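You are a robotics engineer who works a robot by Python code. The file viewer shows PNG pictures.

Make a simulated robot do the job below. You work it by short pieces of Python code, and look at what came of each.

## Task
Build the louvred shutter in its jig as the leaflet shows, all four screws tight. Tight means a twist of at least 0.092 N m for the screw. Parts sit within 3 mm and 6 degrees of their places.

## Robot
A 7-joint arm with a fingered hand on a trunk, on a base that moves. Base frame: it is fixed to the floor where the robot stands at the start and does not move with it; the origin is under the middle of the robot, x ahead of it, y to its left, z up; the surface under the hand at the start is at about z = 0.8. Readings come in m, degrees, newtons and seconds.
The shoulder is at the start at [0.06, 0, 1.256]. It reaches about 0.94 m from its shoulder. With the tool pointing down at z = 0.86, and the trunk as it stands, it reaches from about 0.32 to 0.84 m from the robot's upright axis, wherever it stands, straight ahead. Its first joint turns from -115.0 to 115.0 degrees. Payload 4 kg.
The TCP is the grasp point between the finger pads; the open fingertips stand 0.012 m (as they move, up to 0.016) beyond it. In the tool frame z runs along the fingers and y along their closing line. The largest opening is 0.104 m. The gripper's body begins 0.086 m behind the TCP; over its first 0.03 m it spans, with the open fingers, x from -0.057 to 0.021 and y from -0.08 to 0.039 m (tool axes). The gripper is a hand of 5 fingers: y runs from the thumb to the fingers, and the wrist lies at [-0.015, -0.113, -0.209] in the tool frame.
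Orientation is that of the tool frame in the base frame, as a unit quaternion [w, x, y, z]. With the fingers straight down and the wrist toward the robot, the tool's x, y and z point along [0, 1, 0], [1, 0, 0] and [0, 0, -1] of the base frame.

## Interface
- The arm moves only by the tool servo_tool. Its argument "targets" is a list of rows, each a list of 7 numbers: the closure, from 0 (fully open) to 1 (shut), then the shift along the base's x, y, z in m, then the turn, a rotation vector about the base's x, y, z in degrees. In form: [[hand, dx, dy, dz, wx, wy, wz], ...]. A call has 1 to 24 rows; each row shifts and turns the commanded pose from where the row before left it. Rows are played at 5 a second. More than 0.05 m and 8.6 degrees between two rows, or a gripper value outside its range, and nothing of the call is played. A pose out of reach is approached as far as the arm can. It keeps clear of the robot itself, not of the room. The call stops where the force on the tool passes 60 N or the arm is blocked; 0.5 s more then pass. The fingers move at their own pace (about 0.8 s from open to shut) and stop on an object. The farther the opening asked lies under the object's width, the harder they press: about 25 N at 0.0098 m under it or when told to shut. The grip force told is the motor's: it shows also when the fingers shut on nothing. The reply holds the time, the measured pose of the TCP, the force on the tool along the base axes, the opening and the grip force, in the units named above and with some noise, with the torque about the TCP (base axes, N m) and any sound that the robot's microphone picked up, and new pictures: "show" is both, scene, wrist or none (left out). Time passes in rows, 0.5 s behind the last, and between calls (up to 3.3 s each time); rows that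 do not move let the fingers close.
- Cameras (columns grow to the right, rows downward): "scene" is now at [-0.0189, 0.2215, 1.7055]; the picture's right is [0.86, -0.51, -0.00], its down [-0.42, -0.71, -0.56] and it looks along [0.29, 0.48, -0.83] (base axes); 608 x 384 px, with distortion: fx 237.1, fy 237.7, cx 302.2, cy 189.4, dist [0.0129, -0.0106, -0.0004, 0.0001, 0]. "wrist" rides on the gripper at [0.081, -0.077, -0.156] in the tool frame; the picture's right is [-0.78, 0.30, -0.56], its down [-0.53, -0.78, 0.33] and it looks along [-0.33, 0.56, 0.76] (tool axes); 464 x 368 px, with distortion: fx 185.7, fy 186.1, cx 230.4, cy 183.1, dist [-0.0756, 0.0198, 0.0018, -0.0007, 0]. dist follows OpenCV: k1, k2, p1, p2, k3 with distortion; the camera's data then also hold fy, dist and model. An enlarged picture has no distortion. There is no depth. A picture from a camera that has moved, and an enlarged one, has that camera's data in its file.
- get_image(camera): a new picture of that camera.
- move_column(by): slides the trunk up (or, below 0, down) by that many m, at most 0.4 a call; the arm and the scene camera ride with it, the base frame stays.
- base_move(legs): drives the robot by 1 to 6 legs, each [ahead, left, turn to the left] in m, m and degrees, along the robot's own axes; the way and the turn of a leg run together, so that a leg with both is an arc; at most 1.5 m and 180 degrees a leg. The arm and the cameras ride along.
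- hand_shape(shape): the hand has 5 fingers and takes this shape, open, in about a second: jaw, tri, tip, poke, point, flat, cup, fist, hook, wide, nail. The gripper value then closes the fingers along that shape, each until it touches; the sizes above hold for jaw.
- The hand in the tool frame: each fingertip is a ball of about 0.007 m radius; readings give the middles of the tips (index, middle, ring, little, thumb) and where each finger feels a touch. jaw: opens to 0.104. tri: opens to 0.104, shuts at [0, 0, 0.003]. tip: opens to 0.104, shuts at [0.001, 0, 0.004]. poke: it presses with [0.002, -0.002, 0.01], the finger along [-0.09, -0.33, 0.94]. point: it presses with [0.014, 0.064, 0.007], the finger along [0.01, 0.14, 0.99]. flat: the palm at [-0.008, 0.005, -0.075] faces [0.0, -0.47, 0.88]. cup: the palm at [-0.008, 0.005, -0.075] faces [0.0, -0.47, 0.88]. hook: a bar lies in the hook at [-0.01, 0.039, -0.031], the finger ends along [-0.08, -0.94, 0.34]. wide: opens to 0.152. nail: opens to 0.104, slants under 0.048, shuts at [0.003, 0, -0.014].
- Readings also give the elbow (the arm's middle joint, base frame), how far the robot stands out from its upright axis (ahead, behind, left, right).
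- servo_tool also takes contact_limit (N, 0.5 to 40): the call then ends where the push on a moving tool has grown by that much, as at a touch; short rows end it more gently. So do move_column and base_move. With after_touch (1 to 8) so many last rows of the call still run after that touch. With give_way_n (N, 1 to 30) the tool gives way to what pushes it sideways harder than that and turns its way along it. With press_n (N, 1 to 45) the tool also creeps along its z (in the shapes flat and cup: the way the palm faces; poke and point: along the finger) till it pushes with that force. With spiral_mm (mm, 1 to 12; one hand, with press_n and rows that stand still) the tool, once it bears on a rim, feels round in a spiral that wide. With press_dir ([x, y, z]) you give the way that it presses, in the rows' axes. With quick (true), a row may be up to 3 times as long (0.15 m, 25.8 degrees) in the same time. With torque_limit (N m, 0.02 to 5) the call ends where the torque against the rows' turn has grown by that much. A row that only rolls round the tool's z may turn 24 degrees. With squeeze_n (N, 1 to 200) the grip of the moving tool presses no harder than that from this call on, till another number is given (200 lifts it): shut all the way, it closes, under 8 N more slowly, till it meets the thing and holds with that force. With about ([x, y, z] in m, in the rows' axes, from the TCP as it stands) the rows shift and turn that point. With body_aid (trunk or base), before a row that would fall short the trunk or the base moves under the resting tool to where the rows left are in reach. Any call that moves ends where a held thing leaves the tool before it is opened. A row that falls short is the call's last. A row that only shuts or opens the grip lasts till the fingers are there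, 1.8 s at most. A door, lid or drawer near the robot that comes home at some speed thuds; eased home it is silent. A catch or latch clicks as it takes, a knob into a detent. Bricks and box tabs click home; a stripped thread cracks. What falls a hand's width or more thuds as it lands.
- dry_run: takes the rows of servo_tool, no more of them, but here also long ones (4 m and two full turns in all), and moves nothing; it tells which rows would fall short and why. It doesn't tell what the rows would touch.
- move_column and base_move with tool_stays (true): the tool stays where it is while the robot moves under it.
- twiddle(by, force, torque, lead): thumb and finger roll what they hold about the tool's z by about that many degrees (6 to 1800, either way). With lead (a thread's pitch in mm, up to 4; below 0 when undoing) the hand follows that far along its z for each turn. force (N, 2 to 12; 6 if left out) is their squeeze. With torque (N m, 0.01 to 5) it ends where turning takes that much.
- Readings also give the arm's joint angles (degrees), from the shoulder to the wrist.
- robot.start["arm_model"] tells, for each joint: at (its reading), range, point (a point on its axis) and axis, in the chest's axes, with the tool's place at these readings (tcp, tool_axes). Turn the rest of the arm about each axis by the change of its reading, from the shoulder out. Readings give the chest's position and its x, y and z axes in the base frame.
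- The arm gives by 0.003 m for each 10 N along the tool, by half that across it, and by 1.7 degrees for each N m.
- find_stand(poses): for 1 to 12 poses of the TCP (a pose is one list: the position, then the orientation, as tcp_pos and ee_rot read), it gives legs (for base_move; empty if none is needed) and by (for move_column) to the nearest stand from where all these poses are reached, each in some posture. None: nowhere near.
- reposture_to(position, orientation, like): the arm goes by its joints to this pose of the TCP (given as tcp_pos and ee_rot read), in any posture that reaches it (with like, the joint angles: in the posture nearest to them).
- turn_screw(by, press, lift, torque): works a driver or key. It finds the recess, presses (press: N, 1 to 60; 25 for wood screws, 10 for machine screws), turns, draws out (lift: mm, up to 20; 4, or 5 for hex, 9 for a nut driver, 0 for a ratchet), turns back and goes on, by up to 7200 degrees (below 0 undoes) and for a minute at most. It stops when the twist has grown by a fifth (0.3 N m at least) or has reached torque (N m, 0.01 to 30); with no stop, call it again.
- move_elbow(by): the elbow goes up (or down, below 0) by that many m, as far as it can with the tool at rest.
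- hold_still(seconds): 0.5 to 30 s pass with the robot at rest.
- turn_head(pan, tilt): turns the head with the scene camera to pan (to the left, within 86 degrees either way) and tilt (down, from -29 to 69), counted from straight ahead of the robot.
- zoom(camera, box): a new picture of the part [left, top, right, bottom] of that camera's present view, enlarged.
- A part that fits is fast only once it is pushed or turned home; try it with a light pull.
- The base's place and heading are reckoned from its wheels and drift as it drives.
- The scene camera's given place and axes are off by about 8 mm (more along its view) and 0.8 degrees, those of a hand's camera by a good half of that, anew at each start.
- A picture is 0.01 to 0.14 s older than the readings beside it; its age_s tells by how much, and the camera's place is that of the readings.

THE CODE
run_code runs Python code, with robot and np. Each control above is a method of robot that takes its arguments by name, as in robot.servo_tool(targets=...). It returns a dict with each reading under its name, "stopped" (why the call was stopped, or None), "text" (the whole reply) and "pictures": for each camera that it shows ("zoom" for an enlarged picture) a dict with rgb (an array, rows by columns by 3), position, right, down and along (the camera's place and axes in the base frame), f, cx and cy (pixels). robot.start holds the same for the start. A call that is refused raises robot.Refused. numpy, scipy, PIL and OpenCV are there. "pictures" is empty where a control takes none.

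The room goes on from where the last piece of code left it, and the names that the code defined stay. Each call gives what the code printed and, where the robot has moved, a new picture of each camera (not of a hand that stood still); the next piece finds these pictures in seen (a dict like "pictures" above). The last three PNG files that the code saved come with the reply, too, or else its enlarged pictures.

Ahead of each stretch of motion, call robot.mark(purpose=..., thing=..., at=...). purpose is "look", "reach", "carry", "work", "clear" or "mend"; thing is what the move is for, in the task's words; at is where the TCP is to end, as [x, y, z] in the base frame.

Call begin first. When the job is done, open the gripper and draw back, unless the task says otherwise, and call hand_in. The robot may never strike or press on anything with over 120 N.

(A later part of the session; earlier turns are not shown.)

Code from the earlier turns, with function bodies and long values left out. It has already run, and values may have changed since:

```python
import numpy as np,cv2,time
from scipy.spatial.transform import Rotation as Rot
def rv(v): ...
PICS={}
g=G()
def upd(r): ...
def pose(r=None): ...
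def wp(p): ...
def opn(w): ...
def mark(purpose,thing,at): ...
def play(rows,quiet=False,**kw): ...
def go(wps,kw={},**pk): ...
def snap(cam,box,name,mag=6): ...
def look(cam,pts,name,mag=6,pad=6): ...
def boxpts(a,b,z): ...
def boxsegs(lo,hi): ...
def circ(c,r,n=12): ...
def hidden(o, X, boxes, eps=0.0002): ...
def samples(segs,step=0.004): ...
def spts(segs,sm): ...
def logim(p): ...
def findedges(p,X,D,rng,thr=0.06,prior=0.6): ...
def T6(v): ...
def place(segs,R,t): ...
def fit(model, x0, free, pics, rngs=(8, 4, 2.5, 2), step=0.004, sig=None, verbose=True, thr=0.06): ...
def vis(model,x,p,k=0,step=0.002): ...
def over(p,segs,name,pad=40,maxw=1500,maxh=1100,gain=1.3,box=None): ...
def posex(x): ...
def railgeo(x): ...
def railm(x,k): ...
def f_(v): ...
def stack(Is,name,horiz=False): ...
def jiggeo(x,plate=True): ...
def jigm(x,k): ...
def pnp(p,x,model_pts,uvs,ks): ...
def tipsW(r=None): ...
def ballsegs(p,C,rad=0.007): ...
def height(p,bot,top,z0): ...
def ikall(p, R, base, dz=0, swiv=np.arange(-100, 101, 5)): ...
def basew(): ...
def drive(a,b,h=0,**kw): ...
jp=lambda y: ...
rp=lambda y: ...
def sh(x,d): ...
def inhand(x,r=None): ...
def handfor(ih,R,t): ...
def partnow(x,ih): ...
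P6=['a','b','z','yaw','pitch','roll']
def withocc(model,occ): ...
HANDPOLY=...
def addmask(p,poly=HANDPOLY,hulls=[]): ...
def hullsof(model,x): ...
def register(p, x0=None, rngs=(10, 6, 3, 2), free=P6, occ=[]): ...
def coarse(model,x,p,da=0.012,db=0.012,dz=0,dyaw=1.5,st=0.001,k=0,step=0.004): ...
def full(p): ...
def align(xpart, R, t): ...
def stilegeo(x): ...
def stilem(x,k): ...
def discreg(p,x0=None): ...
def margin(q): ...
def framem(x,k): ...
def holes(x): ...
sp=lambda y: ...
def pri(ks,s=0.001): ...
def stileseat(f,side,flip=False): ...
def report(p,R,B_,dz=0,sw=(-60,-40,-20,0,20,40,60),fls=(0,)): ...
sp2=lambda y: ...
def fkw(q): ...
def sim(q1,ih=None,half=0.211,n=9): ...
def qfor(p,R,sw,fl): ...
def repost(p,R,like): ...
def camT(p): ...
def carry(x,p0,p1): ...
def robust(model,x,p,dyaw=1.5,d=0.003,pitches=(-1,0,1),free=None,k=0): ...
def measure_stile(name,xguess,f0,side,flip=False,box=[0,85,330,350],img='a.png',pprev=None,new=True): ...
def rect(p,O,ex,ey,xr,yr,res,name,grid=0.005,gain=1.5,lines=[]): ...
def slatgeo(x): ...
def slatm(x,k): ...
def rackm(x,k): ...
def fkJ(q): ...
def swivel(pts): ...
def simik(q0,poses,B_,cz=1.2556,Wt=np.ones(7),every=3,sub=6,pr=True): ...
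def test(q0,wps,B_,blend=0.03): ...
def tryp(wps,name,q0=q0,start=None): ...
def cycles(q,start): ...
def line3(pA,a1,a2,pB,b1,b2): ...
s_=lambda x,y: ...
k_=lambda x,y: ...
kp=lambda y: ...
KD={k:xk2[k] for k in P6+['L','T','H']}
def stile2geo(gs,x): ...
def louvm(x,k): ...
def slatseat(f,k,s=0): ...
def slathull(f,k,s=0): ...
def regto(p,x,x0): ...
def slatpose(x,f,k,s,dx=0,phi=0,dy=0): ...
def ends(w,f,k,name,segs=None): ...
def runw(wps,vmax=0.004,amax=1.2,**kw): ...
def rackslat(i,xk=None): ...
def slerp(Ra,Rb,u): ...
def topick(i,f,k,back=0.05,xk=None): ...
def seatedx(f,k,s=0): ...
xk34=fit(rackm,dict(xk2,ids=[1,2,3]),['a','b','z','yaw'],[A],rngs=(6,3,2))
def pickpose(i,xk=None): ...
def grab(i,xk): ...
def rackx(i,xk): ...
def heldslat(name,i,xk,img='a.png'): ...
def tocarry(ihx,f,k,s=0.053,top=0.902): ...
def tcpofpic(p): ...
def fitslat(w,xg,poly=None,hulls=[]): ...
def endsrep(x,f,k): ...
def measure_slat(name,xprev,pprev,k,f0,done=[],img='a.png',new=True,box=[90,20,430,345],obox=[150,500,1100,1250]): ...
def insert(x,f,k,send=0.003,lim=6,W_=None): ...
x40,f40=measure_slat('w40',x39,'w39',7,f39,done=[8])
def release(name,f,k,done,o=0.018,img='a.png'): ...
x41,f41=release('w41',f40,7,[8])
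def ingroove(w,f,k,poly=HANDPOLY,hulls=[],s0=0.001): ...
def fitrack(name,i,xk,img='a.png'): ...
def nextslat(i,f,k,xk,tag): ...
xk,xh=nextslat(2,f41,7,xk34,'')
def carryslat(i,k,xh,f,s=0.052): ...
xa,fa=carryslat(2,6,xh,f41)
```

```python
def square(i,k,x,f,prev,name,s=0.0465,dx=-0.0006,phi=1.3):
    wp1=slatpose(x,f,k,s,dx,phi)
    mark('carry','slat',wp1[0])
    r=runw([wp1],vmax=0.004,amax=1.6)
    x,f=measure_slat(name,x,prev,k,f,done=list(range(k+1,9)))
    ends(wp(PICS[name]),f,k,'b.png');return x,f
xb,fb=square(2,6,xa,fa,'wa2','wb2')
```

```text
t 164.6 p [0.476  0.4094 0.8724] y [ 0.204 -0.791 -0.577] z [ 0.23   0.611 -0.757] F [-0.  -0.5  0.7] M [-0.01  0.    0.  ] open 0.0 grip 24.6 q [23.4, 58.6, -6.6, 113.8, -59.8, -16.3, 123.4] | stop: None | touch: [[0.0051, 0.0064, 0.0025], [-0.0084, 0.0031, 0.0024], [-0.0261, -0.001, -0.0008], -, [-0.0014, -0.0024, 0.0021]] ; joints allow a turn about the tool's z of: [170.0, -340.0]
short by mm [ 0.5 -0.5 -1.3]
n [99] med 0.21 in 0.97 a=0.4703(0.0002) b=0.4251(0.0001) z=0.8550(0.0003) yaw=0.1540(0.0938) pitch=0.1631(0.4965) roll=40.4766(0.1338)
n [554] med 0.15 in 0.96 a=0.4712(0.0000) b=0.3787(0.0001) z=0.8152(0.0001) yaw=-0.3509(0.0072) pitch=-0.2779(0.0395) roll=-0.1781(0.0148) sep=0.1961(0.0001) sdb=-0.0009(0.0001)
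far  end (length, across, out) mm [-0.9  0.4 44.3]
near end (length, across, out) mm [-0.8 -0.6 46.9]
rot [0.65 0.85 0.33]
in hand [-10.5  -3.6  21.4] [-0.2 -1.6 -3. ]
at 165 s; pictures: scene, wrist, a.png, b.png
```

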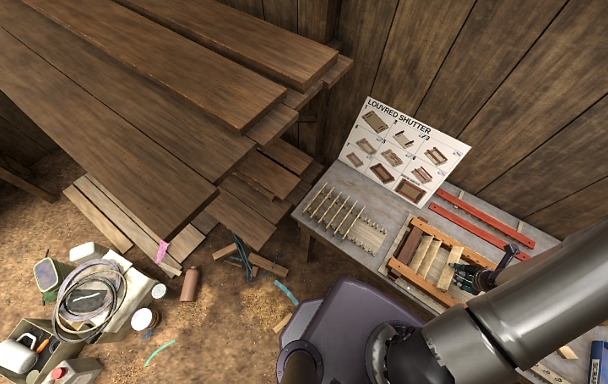

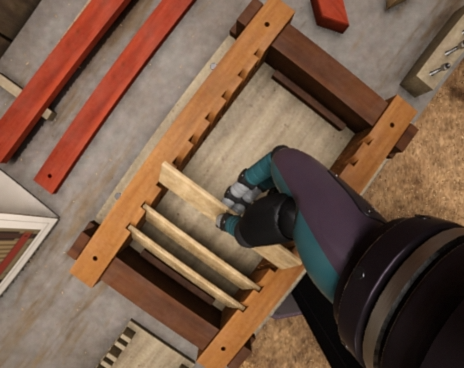

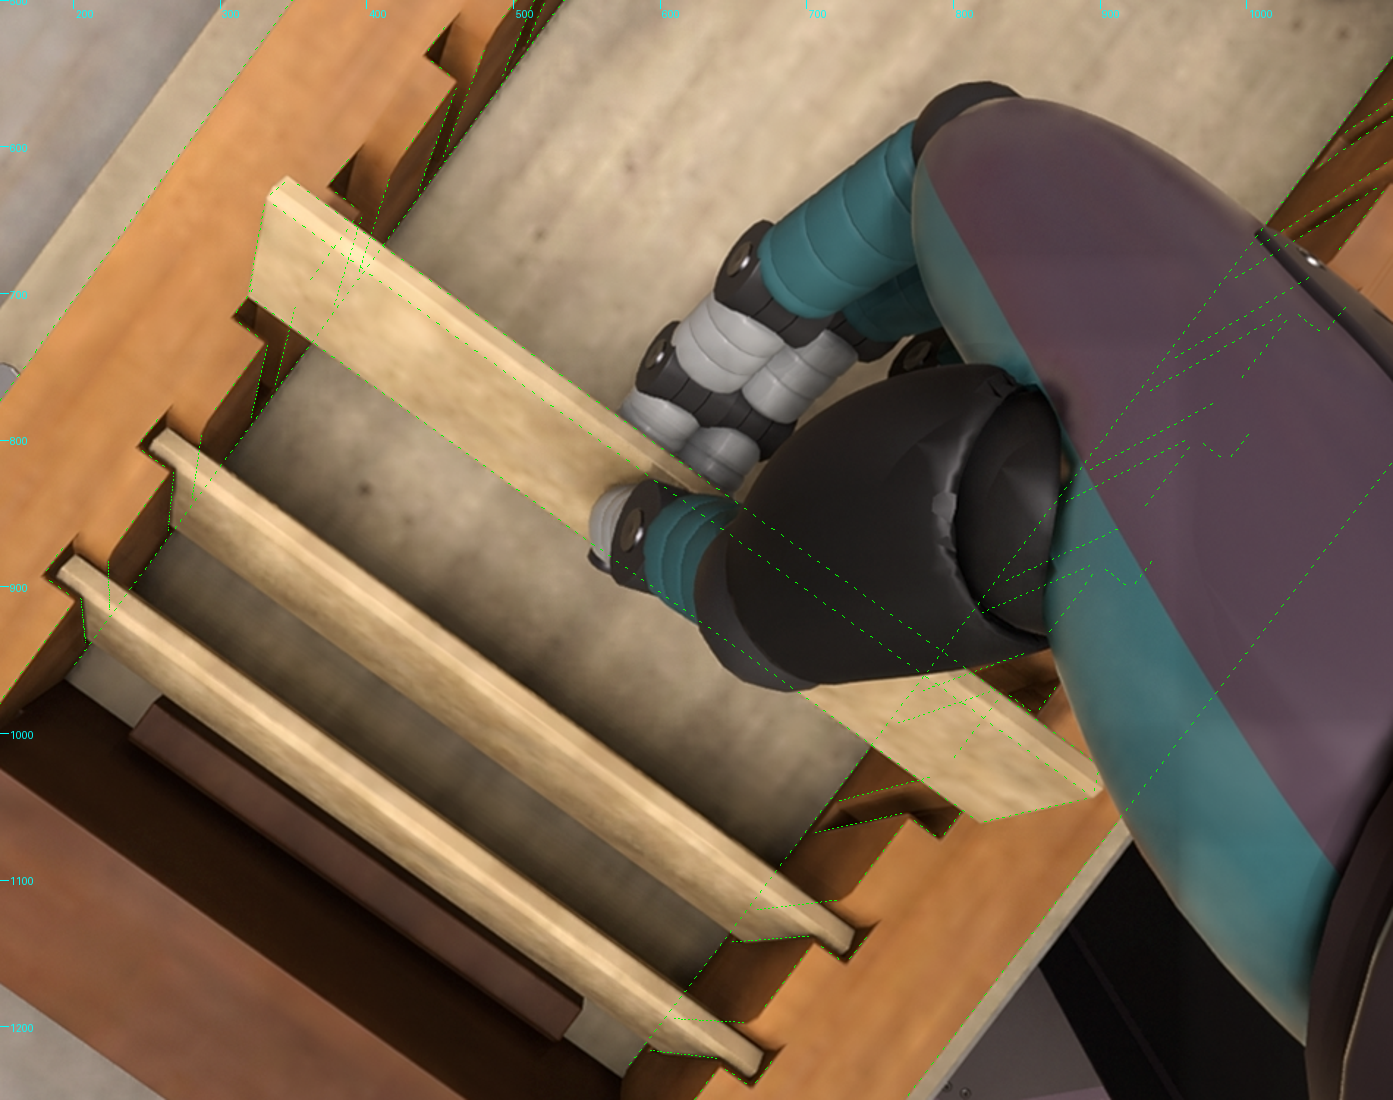

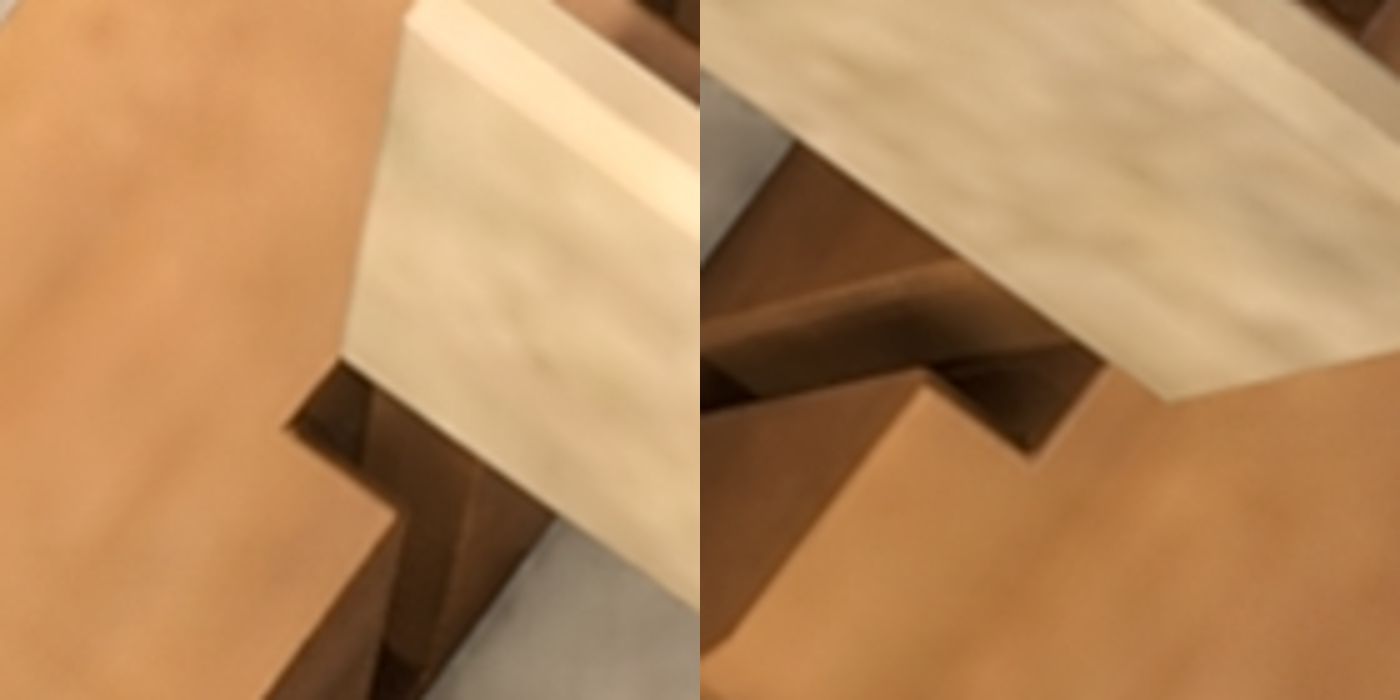

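```python
WI=[(0.0425,-0.0008,1.7),(0.0385,0.0,1.5),(0.032,0.0002,0.0),(0.003,0.0002,0.0)]
r=insert(xb,fb,6,W_=WI)
xc,fc=measure_slat('wc2',xb,'wb2',6,fb,done=[7,8])
```

```text
t 167.3 p [0.4757 0.4386 0.8402] y [ 0.2   -0.8   -0.565] z [ 0.246  0.6   -0.762] F [-0.1 -0.5 -0.4] M [-0.01  0.06 -0.03] open 0.0 grip 24.5 q [13.5, 65.1, -11.8, 113.6, -45.1, -22.7, 117.7] | stop: None | touch: [[0.0064, 0.006, 0.0038], [-0.011, 0.0019, 0.0021], [-0.0262, -0.0013, -0.0015], -, [0.0003, -0.0019, 0.0025]] ; joints allow a turn about the tool's z of: [170.0, -350.0]
short by mm (slat axes) [-1.5  1.5 -1. ] F [-0.1 -0.6  0. ]
n [91] med 0.11 in 0.95 a=0.4721(0.0001) b=0.4518(0.0001) z=0.8231(0.0003) yaw=-0.8916(0.0900) pitch=-0.2978(0.5345) roll=38.8603(0.1246)
n [491] med 0.18 in 0.95 a=0.4716(0.0000) b=0.3781(0.0001) z=0.8142(0.0001) yaw=-0.2767(0.0077) pitch=-0.2057(0.0416) roll=-0.2118(0.0155) sep=0.1962(0.0001) sdb=-0.0007(0.0001)
far  end (length, across, out) mm [0.2 0.7 4.9]
near end (length, across, out) mm [0.2 1.5 4. ]
rot [-0.93 -0.32 -0.25]
in hand [-8.6 -1.6 20. ] [-1.1 -1.6 -3.3]
at 167 s; pictures: scene, wrist, a.png
```

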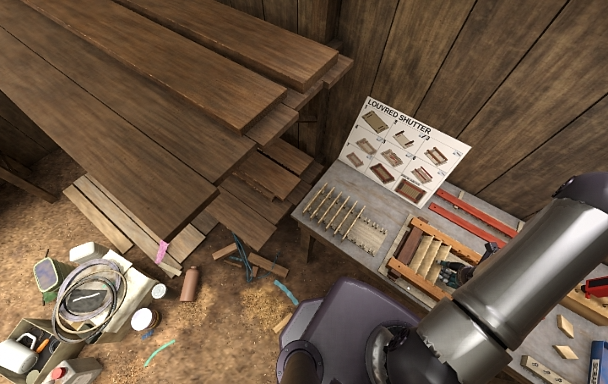

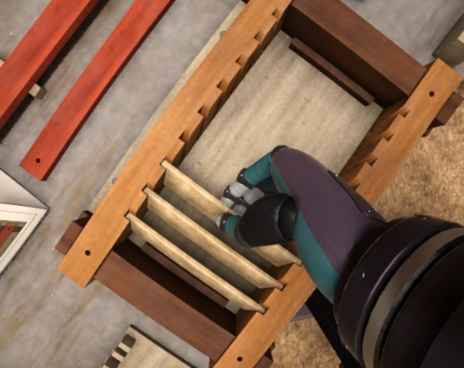

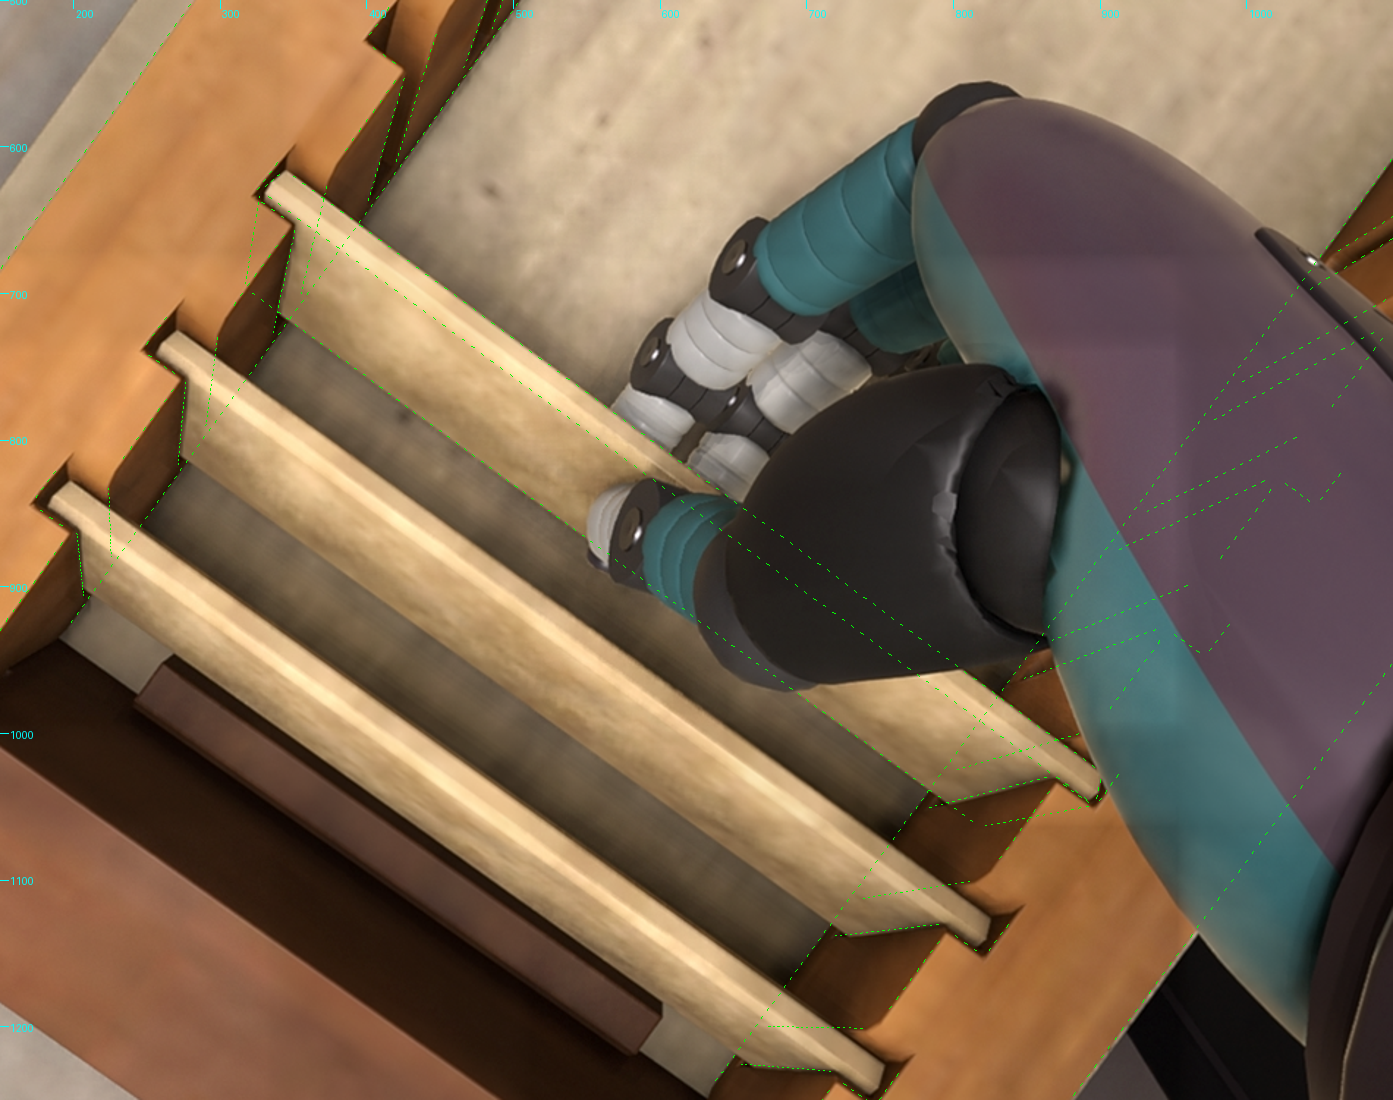

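```python
def release(name,f,k,o=0.018,img='c.png'):
    mark('clear','slat',pose()[0])
    r=play([[opn(o),0,0,0,0,0,0]])
    w=wp(snap('wrist',[90,20,430,345],name,mag=4))
    A=addmask(dict(w),HANDPOLY,hulls=[slathull(f,j) for j in range(k,9)])
    f=coarse(louvm,f,A,0.004,0.004,dz=0.003,dyaw=0.5,step=0.006);f=fit(louvm,f,P6,[A],rngs=(4,2,2))
    x=ingroove(w,f,k)
    if img: over(w,vis(slatm,seatedx(f,k),w),img,box=[150,500,1100,1250],gain=1.1,maxw=900,maxh=700)
    return x,f
def elb(): return (g.Rw@np.array(g.last['elbow'])).round(3)
xs,fd=release('wd2',fc,6)
if abs(xs['s'])<0.0015 and abs(xs['phi'])<1.0:
    xk,xh=nextslat(3,fd,6,xk,'');print('elbow',elb(),inhand(xh)[1])
```

```text
t 168.5 p [0.4757 0.4388 0.8402] y [ 0.203 -0.798 -0.567] z [ 0.244  0.602 -0.76 ] F [-0.3  0.6 -1.2] M [-0.    0.01 -0.01] open 0.0186 grip 0.1 q [13.6, 65.1, -11.8, 113.5, -45.1, -22.7, 117.7] | stop: None | mean force: [0.04, -0.39, -0.07] ; joints allow a turn about the tool's z of: [170.0, -350.0]
n [481] med 0.17 in 0.95 a=0.4715(0.0000) b=0.3782(0.0000) z=0.8141(0.0000) yaw=-0.2760(0.0075) pitch=-0.2022(0.0365) roll=-0.2168(0.0161)
groove 6 far/near out mm 0.2 0.1
t 172.2 p [0.4371 0.7682 0.854 ] y [ 0.156 -0.984  0.08 ] z [ 0.221 -0.044 -0.974] F [ 0.2 -0.1 -0.5] M [-0.02  0.01  0.  ] open 0.0224 grip 0.0 q [-85.0, 82.6, -43.3, 92.6, 17.6, 43.7, 132.9] | stop: None | joints allow a turn about the tool's z of: [100.0, -80.0]
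n [365] med 0.47 in 0.86 a=0.4323(0.0001) b=0.6560(0.0000) z=0.8102(0.0001) yaw=-0.2190(0.0185)
to pick mm [ -0.4  -1.2 -17.2]
t 173.7 p [0.437  0.7666 0.8381] y [ 0.146 -0.986  0.078] z [ 0.226 -0.044 -0.973] F [ 0.5 -0.6 -0.5] M [0. 0. 0.] open 0.0224 grip 0.2 q [-84.4, 84.9, -42.6, 91.1, 18.4, 43.0, 134.2] | stop: None | joints allow a turn about the tool's z of: [100.0, -80.0]
t 175.2 p [0.4369 0.7667 0.838 ] y [ 0.146 -0.986  0.08 ] z [ 0.226 -0.046 -0.973] F [-1.   0.   0.2] M [-0.    0.02 -0.02] open 0.0 grip 24.9 q [-84.5, 85.0, -42.6, 91.1, 18.4, 43.0, 134.2] | stop: None | mean force: [0.15, 0.07, 0.14] ; touch: [[0.0069, 0.0035, 0.0041], [-0.0098, 0.0012, 0.0031], [-0.0272, -0.0026, 0.001], -, [0.0006, -0.0034, 0.0028]] ; joints allow a turn about the tool's z of: [100.0, -80.0]
touch [[0.0069, 0.0035, 0.0041], [-0.0098, 0.0012, 0.0031], [-0.0272, -0.0026, 0.001], None, [0.0006, -0.0034, 0.0028]]
n [101] med 0.38 in 0.94 a=0.4331(0.0001) b=0.7682(0.0001) z=0.8106(0.0003) yaw=0.0465(0.1940) pitch=0.0531(0.3536) roll=1.6100(0.1811)
elbow [0.12  0.89  1.288] [-0.0094 -0.0042  0.0257]
at 175 s; pictures: scene, wrist, c.png, a.png, b.png
```

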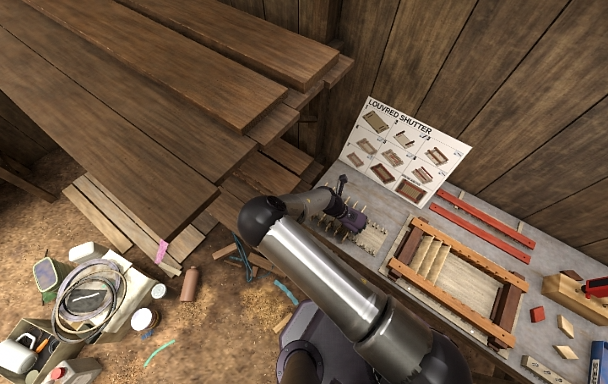

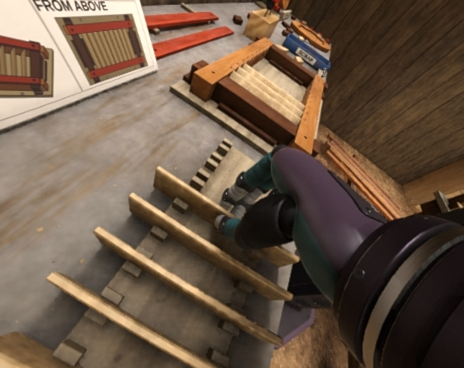

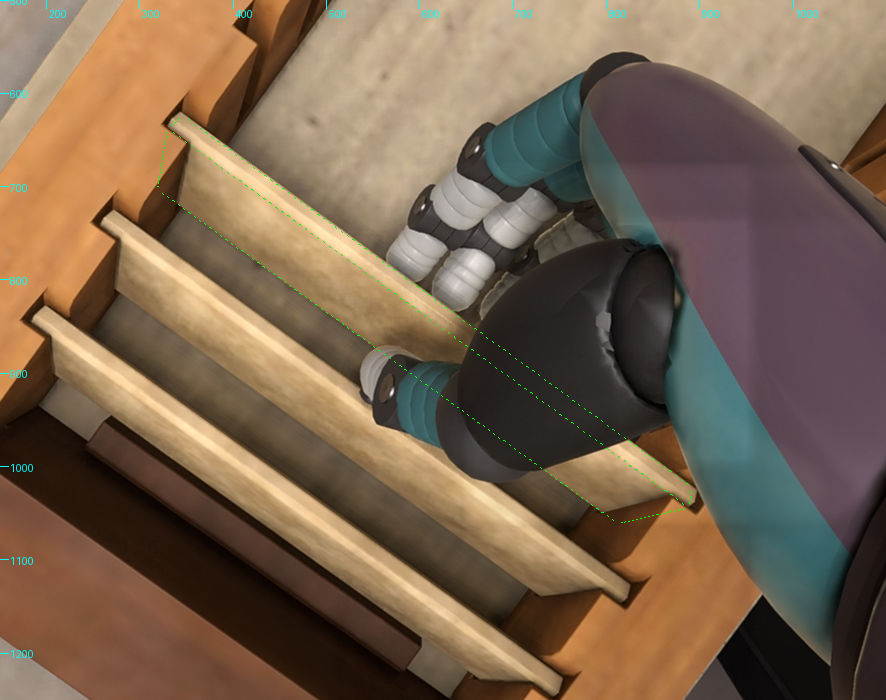

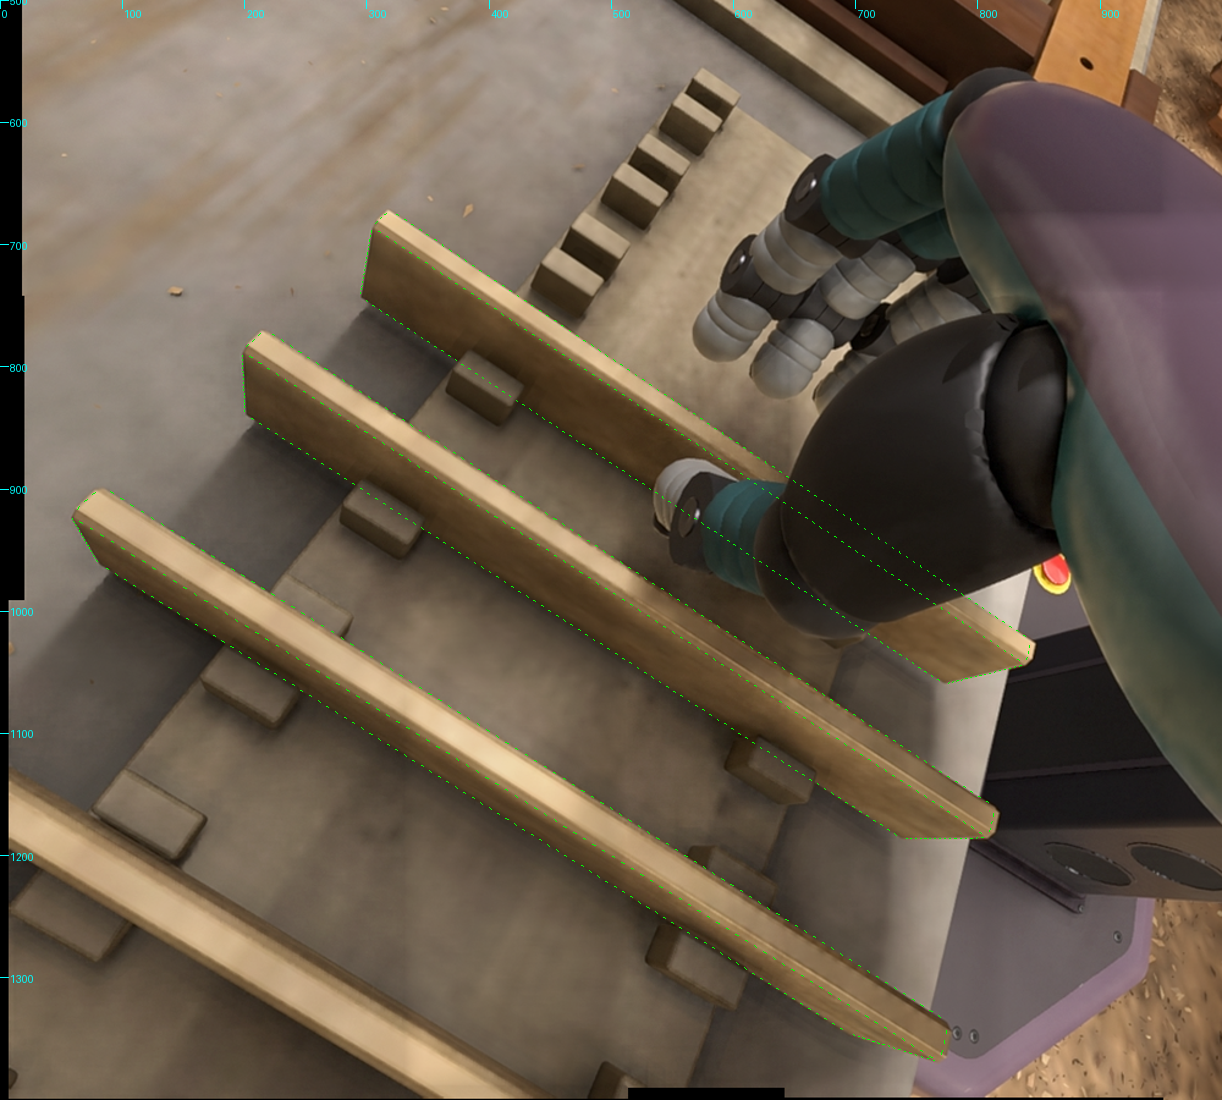

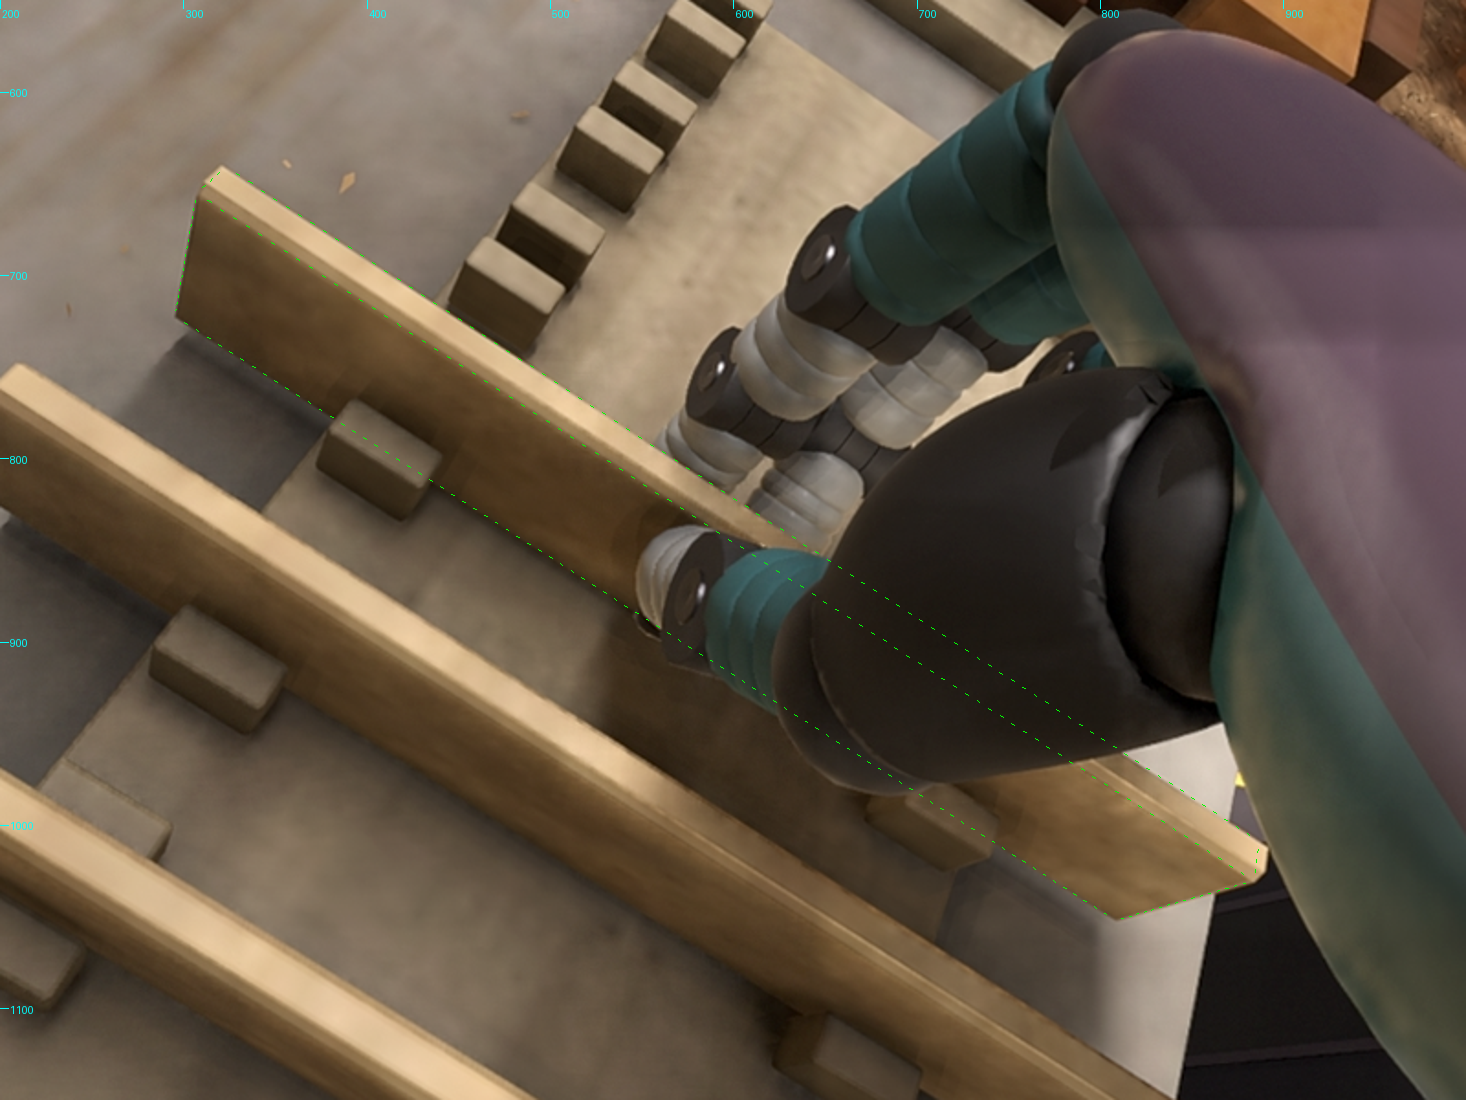

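```python
xa,fa=carryslat(3,5,xh,fd,s=0.055)
def okfit(x,f,k,tol=0.009):
    Rs,ts=slatseat(f,k);R,t=posex(x);d=Rs.T@(t-ts);return abs(d[0])<tol and abs(d[1])<tol and np.linalg.norm(Rot.from_matrix(Rs.T@R).as_rotvec())<np.radians(7)
if okfit(xa,fa,5): xb,fb=square(3,5,xa,fa,'wa3','wb3')
```

```text
t 179.2 p [0.4746 0.3681 0.8799] y [ 0.141 -0.824 -0.548] z [ 0.23   0.566 -0.792] F [-0.6 -0.5 -0.5] M [0.03 0.01 0.02] open 0.0 grip 24.8 q [38.6, 56.9, 6.3, 111.5, -32.8, -3.2, 88.5] | stop: None | touch: [[0.0062, 0.0055, 0.0054], [-0.0093, 0.0011, 0.0026], [-0.026, -0.0042, 0.0007], -, [0.0005, -0.0028, 0.0027]] ; joints allow a turn about the tool's z of: [170.0, -360.0]
n [107] med 0.27 in 0.97 a=0.4687(0.0002) b=0.3861(0.0001) z=0.8617(0.0002) yaw=-3.3615(0.0729) pitch=4.6897(0.4398) roll=41.1066(0.1452)
n [450] med 0.13 in 0.98 a=0.4706(0.0000) b=0.3777(0.0000) z=0.8152(0.0001) yaw=-0.2799(0.0083) pitch=-0.3194(0.0397) roll=-0.2350(0.0193) sep=0.1961(0.0001) sdb=-0.0009(0.0001)
far  end (length, across, out) mm [-2.  -8.7 51.4]
near end (length, across, out) mm [-1.1  7.7 57.7]
rot [ 1.45  2.   -5.38]
in hand [-10.8  -5.8  23.2] [ 3.1 -0.2 -4.9]
t 180.4 p [0.4758 0.374  0.8766] y [ 0.231 -0.824 -0.517] z [ 0.254  0.564 -0.786] F [-0.3 -0.1 -0.6] M [-0.02 -0.    0.  ] open 0.0 grip 24.7 q [36.8, 58.1, 3.8, 113.1, -33.3, -10.9, 86.1] | stop: None | touch: [[0.0075, 0.0044, 0.0047], [-0.0103, 0.0013, 0.0034], [-0.0256, -0.0035, 0.0001], -, [0.0, -0.004, 0.0018]] ; joints allow a turn about the tool's z of: [170.0, -360.0]
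short by mm [ 0.3 -0.4  1.7]
n [100] med 0.21 in 1.0 a=0.4724(0.0002) b=0.3935(0.0001) z=0.8584(0.0003) yaw=2.5994(0.0768) pitch=-2.7552(0.5221) roll=38.9942(0.1401)
n [460] med 0.13 in 0.96 a=0.4716(0.0000) b=0.3799(0.0001) z=0.8150(0.0001) yaw=-0.3254(0.0083) pitch=-0.2764(0.0400) roll=-0.2117(0.0183) sep=0.1961(0.0001) sdb=-0.0008(0.0001)
far  end (length, across, out) mm [ 0.9  7.7 48.5]
near end (length, across, out) mm [ 1.3 -4.7 49. ]
rot [-0.71  0.12  4.04]
in hand [-8.3 -7.4 24.4] [ 2.1 -1.1 -0.9]
at 180 s; pictures: scene, wrist, a.png, b.png
```

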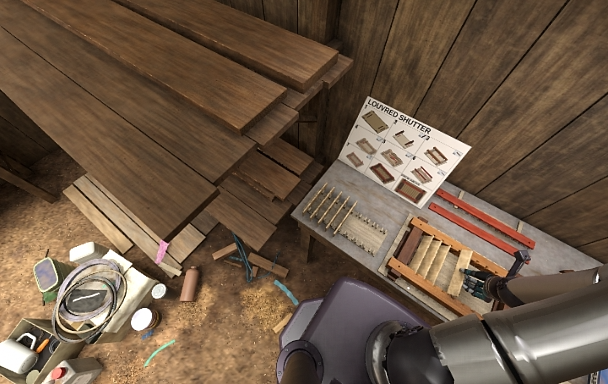

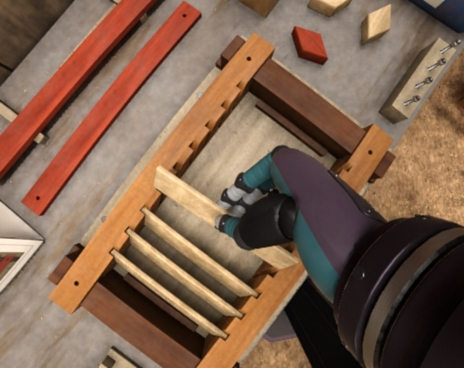

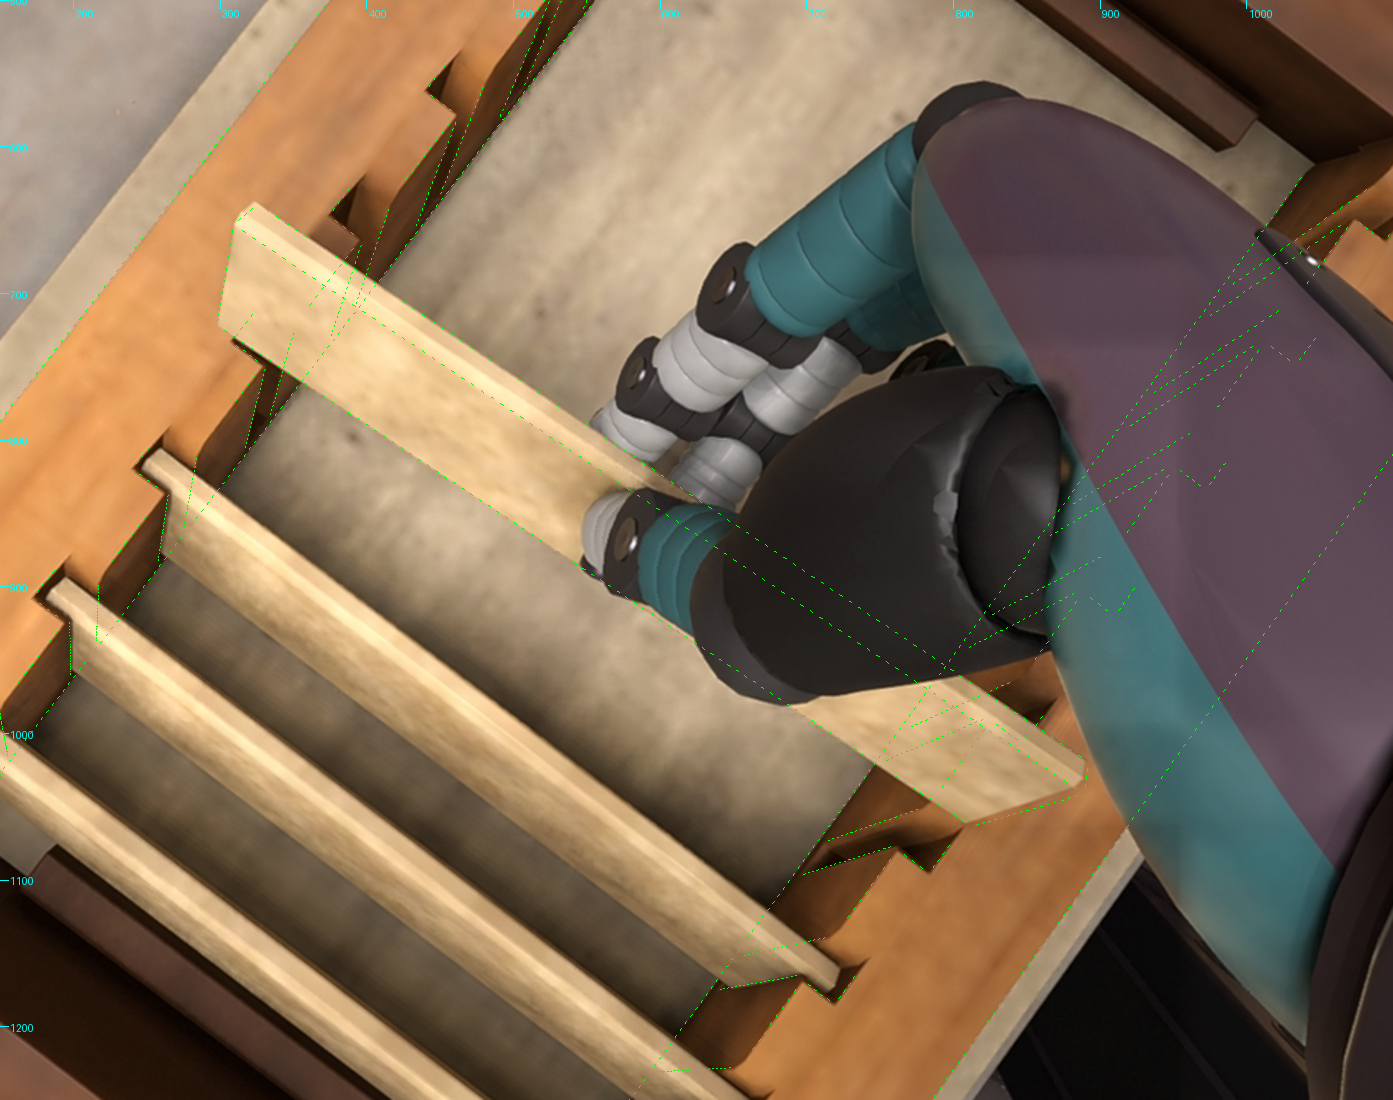

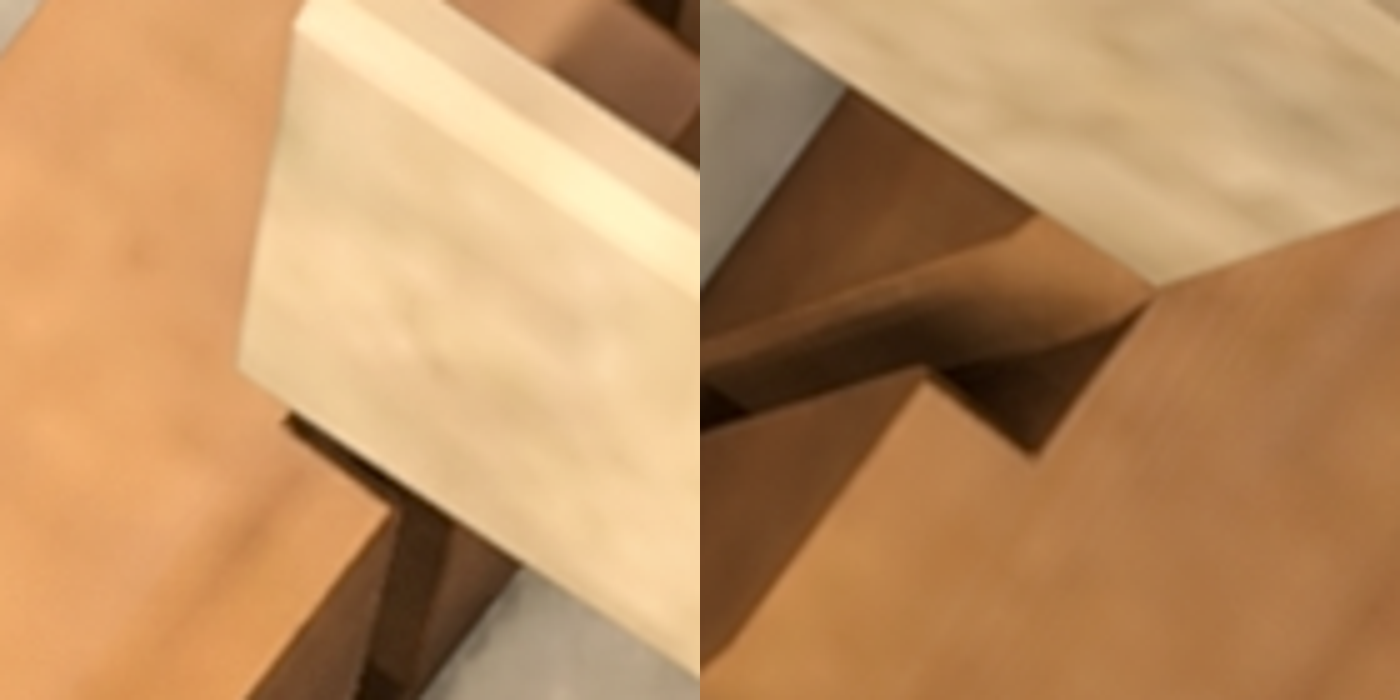

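```python
def settle(x,f,prev,k,name,n=3,sec=0.7):
    for j in range(n):
        r=robot.hold_still(seconds=sec);upd(r)
        nm=name+str(j);w=wp(snap('wrist',[150,130,330,290],nm,mag=4))
        xg=carry(x,wp(PICS[prev]),w);x2=fitslat(w,xg);f=carry(f,wp(PICS[prev]),w)
        d=np.degrees(Rot.from_matrix(posex(xg)[0].T@posex(x2)[0]).as_rotvec());print('moved in hand',d.round(2),(1000*(posex(x2)[1]-posex(xg)[1])).round(1),np.round(r['touch'][:3],4).tolist())
        x=x2;prev=nm
    return x,f,prev
r=robot.hold_still(seconds=1.0);upd(r)
xb2,fb2=measure_slat('wb3b',xb,'wb3',5,fb,done=[6,7,8],img=None)
r=robot.hold_still(seconds=1.0);upd(r)
xb3,fb3=measure_slat('wb3c',xb2,'wb3b',5,fb2,done=[6,7,8])
```

```text
n [97] med 0.17 in 0.99 a=0.4747(0.0002) b=0.3936(0.0001) z=0.8580(0.0002) yaw=3.2553(0.0735) pitch=-1.3582(0.4806) roll=38.8332(0.1286)
n [460] med 0.13 in 0.97 a=0.4716(0.0000) b=0.3799(0.0001) z=0.8151(0.0001) yaw=-0.3436(0.0082) pitch=-0.2744(0.0405) roll=-0.2239(0.0182) sep=0.1962(0.0001) sdb=-0.0008(0.0001)
far  end (length, across, out) mm [ 3.1  7.  45.8]
near end (length, across, out) mm [ 3.5 -4.3 50.8]
rot [-0.89  1.62  3.68]
in hand [-6.3 -7.1 25. ] [ 1.9  0.2 -1.3]
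n [104] med 0.24 in 0.99 a=0.4730(0.0002) b=0.3937(0.0001) z=0.8560(0.0003) yaw=2.4025(0.0730) pitch=-2.4078(0.4991) roll=39.0608(0.1474)
n [461] med 0.13 in 0.97 a=0.4716(0.0000) b=0.3799(0.0001) z=0.8151(0.0001) yaw=-0.3423(0.0081) pitch=-0.2854(0.0396) roll=-0.2245(0.0181) sep=0.1962(0.0001) sdb=-0.0008(0.0001)
far  end (length, across, out) mm [ 1.4  5.7 46.2]
near end (length, across, out) mm [ 1.8 -5.5 47.1]
rot [-0.64  0.27  3.67]
in hand [-8.6 -6.6 26.3] [ 2.1 -1.1 -1.3]
at 182 s; pictures: scene, wrist, a.png
```

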